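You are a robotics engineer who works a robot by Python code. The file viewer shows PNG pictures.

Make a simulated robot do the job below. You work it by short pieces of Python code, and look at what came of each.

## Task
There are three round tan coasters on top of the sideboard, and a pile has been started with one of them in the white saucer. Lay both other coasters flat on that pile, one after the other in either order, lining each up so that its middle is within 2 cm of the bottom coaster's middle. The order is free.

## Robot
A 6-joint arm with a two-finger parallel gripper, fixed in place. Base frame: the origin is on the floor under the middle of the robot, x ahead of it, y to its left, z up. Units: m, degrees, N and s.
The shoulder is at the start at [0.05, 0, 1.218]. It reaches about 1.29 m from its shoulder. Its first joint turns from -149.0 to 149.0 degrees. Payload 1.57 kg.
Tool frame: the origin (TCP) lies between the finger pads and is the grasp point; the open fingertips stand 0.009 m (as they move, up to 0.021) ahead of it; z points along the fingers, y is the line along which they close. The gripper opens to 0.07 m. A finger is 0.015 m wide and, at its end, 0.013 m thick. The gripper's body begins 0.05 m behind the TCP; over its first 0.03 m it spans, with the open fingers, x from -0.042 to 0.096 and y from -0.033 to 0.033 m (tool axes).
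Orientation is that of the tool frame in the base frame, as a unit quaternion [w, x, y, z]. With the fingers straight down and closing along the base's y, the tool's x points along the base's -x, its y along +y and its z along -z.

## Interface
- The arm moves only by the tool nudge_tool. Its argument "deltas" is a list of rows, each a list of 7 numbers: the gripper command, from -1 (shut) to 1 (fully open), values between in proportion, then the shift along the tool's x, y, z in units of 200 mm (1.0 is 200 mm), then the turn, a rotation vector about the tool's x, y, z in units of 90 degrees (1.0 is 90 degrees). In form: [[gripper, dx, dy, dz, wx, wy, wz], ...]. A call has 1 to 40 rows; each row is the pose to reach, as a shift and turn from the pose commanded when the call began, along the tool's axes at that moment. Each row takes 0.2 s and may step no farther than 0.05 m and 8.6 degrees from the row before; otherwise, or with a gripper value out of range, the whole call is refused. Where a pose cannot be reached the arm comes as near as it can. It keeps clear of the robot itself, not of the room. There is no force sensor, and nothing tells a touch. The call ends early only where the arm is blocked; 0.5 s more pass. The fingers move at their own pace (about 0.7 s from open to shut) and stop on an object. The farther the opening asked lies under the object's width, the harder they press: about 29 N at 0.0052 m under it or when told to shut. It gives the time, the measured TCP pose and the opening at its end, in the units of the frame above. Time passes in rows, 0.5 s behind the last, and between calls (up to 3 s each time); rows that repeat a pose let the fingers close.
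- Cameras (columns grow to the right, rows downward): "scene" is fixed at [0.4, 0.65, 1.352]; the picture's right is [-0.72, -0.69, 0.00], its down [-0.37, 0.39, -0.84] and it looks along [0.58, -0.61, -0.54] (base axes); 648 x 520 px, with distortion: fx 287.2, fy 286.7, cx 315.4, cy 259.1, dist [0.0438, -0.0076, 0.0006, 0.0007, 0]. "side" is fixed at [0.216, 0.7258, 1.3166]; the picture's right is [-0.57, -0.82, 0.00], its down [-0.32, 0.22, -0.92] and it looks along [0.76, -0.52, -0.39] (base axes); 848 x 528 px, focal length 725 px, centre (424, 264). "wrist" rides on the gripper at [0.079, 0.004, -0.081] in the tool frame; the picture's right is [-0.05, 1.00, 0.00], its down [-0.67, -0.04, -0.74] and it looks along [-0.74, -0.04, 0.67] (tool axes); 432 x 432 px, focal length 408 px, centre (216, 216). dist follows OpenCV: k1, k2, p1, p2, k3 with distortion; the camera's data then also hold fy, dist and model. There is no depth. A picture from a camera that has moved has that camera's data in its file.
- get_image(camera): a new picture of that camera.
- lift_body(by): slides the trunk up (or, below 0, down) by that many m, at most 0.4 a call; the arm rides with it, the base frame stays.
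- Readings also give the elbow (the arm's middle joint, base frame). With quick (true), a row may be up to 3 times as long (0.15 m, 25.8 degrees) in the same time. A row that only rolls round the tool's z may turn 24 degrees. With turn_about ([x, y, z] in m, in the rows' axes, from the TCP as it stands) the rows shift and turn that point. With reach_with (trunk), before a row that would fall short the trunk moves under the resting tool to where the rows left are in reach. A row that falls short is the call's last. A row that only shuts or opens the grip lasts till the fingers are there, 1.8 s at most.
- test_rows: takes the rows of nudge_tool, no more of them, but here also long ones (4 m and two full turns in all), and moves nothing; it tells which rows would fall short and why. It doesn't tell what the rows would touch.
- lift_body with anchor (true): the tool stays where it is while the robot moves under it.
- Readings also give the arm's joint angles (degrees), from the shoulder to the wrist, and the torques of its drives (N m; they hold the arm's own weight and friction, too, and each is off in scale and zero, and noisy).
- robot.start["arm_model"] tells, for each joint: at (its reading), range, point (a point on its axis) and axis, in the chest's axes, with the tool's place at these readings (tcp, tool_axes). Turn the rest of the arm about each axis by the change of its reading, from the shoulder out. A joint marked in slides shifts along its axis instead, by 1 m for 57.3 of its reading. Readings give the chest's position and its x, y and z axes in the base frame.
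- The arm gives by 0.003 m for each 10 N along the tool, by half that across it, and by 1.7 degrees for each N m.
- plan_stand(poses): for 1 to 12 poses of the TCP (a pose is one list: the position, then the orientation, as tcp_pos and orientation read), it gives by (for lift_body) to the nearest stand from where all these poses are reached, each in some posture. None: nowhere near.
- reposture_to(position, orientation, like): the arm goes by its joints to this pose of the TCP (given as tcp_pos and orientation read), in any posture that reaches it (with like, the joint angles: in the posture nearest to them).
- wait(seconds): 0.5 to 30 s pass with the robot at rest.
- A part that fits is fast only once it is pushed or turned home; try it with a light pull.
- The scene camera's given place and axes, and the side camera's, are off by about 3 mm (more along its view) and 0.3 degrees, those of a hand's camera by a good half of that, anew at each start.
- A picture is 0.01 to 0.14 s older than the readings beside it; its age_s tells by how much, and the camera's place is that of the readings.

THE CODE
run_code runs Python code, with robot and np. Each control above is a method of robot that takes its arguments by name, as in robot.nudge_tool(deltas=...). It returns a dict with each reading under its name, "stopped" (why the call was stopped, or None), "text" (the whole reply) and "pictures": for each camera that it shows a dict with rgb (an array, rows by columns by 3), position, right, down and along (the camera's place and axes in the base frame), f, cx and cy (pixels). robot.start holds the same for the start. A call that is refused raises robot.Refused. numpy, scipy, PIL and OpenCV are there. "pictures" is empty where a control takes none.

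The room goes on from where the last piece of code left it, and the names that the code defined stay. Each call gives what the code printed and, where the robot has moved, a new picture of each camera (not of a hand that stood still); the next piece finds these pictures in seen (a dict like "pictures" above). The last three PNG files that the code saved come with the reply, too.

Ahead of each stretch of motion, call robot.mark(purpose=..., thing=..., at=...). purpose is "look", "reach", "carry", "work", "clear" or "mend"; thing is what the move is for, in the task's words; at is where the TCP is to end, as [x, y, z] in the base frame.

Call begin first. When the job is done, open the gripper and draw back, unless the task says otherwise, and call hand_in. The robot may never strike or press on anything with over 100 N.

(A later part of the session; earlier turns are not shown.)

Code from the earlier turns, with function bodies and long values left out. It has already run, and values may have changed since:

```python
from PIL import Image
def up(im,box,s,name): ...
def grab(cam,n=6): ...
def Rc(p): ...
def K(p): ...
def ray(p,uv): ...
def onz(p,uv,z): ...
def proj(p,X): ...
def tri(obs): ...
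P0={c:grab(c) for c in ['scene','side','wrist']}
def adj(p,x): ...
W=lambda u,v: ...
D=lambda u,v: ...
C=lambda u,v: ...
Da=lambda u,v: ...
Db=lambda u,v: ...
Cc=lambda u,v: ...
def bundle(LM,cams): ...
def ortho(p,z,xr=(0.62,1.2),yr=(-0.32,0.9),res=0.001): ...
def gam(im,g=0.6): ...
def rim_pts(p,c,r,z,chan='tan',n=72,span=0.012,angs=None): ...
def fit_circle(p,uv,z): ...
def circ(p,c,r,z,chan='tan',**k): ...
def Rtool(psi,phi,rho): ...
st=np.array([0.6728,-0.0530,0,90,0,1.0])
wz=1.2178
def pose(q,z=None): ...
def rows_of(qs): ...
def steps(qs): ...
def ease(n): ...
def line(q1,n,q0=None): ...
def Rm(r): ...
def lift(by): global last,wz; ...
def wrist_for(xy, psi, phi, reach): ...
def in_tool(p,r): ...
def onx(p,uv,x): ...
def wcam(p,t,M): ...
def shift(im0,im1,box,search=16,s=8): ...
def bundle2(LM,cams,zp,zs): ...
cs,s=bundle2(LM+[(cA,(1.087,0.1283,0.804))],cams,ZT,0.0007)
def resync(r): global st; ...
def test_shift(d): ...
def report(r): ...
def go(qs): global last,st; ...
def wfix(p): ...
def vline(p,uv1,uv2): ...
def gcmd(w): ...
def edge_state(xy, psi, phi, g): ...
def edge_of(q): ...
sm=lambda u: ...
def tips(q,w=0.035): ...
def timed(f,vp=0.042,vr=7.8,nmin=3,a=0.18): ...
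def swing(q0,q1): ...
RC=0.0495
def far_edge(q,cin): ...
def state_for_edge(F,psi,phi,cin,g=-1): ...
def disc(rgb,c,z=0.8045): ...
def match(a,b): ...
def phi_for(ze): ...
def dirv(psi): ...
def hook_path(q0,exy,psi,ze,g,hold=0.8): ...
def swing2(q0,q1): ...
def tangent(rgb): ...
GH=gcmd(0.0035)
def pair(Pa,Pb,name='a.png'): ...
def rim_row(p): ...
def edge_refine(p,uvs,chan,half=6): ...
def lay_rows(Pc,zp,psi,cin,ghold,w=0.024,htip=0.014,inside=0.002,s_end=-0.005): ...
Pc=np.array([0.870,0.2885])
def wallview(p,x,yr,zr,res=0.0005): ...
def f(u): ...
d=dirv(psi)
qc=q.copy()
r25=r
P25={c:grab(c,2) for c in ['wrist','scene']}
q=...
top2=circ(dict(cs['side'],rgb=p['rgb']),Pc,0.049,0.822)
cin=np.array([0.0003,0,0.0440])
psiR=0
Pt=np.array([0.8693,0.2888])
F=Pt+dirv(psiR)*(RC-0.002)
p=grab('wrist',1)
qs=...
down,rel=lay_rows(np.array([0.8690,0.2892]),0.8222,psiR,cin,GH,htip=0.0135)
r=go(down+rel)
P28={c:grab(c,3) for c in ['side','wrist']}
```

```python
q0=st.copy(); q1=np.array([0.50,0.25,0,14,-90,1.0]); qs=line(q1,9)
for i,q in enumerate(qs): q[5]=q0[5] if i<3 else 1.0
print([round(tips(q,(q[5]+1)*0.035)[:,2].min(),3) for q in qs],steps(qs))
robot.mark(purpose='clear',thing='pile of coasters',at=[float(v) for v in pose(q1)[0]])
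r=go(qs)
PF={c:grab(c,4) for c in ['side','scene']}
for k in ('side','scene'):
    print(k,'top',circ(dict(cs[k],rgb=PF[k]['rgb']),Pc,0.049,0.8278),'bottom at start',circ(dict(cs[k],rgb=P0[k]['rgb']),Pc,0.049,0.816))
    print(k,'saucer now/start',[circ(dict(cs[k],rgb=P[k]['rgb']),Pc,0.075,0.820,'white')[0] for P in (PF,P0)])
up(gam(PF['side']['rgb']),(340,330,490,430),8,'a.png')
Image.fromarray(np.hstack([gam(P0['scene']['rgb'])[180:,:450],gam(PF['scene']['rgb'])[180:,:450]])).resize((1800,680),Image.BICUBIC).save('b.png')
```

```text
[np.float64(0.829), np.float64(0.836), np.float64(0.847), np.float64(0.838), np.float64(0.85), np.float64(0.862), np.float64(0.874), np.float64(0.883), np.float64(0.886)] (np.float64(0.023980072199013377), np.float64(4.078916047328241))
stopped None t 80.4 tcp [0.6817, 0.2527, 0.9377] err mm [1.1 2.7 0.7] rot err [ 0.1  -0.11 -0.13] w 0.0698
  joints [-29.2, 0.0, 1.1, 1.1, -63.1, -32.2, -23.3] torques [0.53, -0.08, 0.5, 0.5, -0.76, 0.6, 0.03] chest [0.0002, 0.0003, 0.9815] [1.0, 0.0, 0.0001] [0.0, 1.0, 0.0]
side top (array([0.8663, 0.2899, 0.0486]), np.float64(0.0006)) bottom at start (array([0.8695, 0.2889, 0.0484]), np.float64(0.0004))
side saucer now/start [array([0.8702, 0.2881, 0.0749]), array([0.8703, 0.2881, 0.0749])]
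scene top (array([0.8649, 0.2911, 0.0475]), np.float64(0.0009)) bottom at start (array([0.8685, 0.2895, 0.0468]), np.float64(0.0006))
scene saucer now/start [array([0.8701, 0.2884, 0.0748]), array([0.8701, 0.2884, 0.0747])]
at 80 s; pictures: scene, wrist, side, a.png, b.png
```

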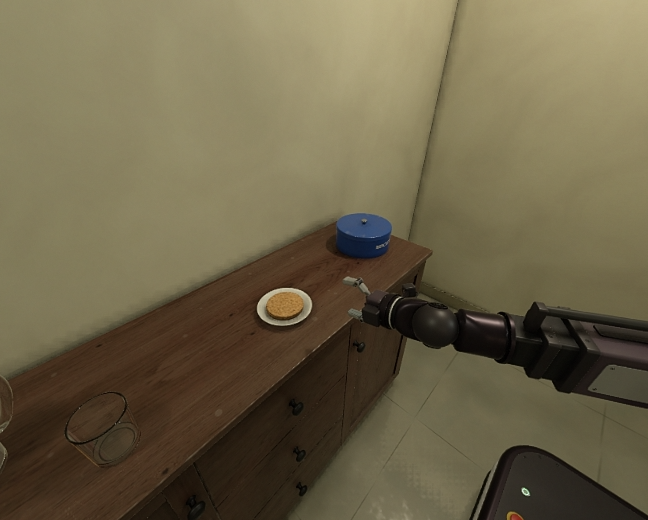

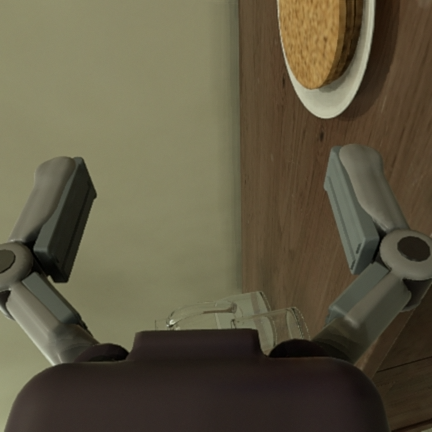

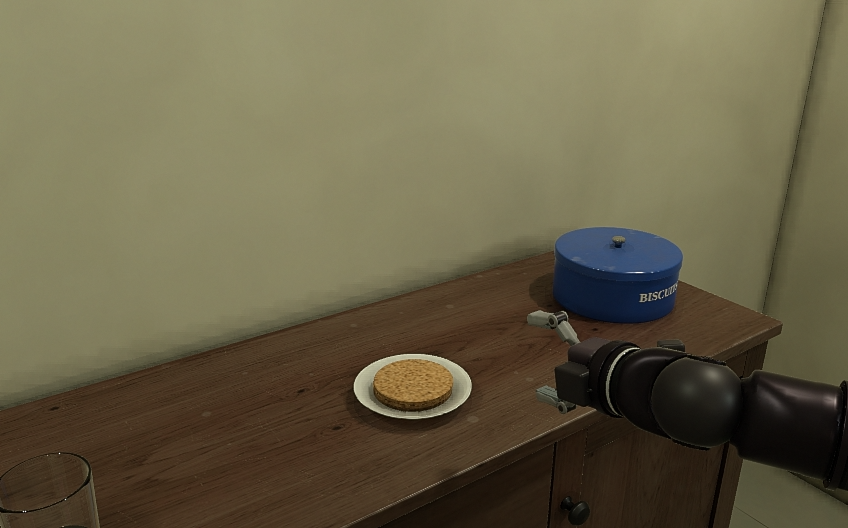

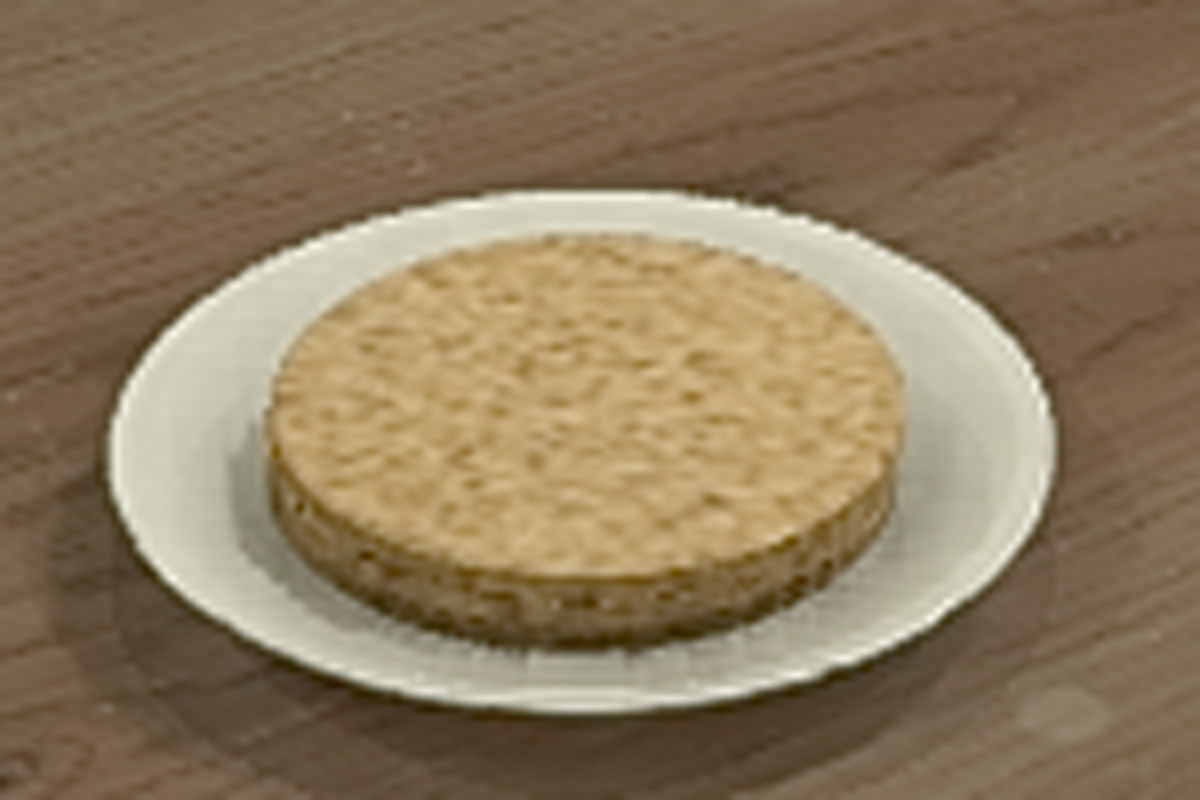

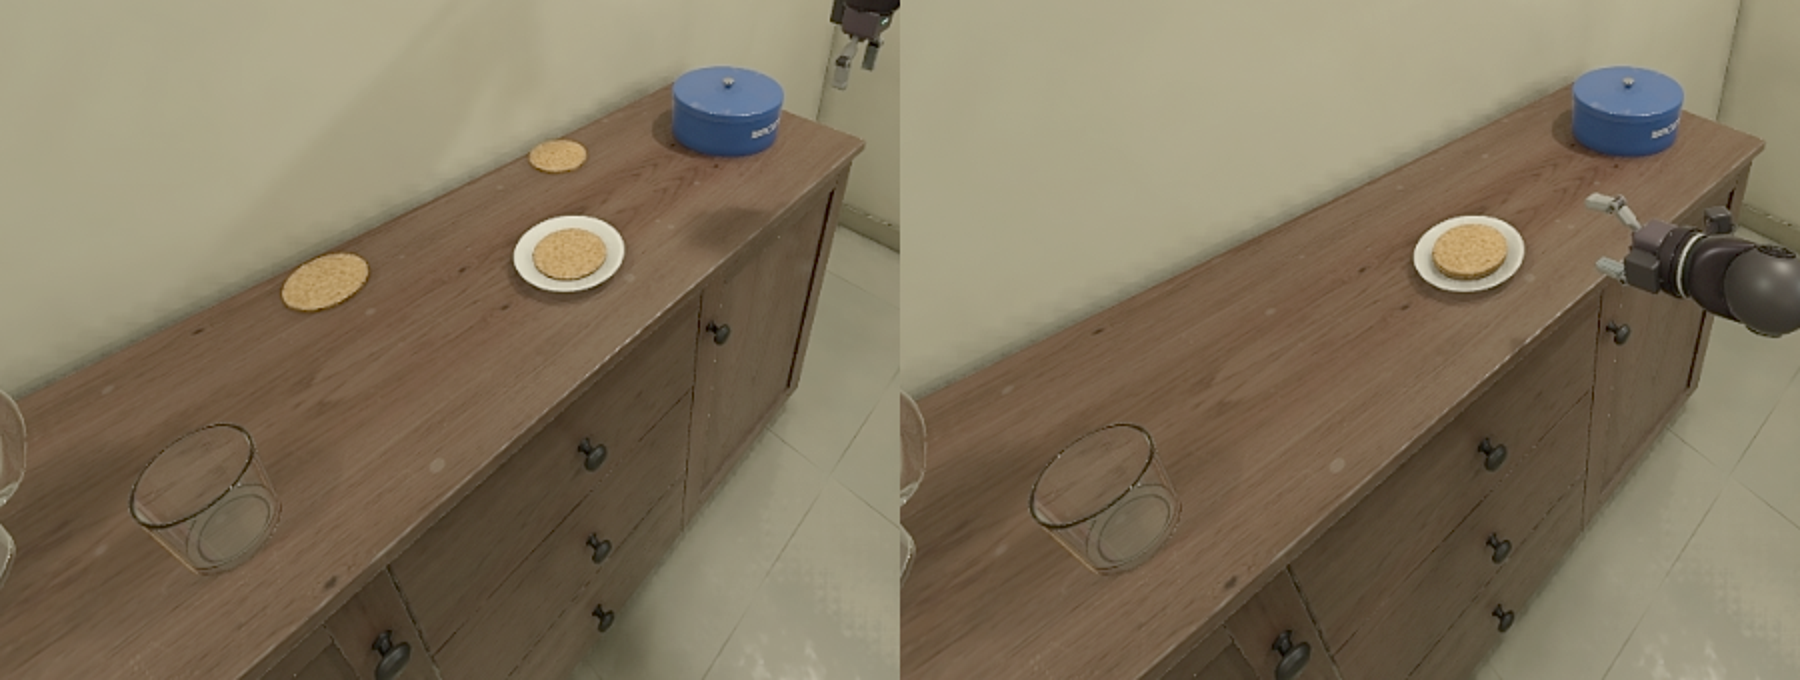

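Request:
hand_in()

```text
Handed in.
```

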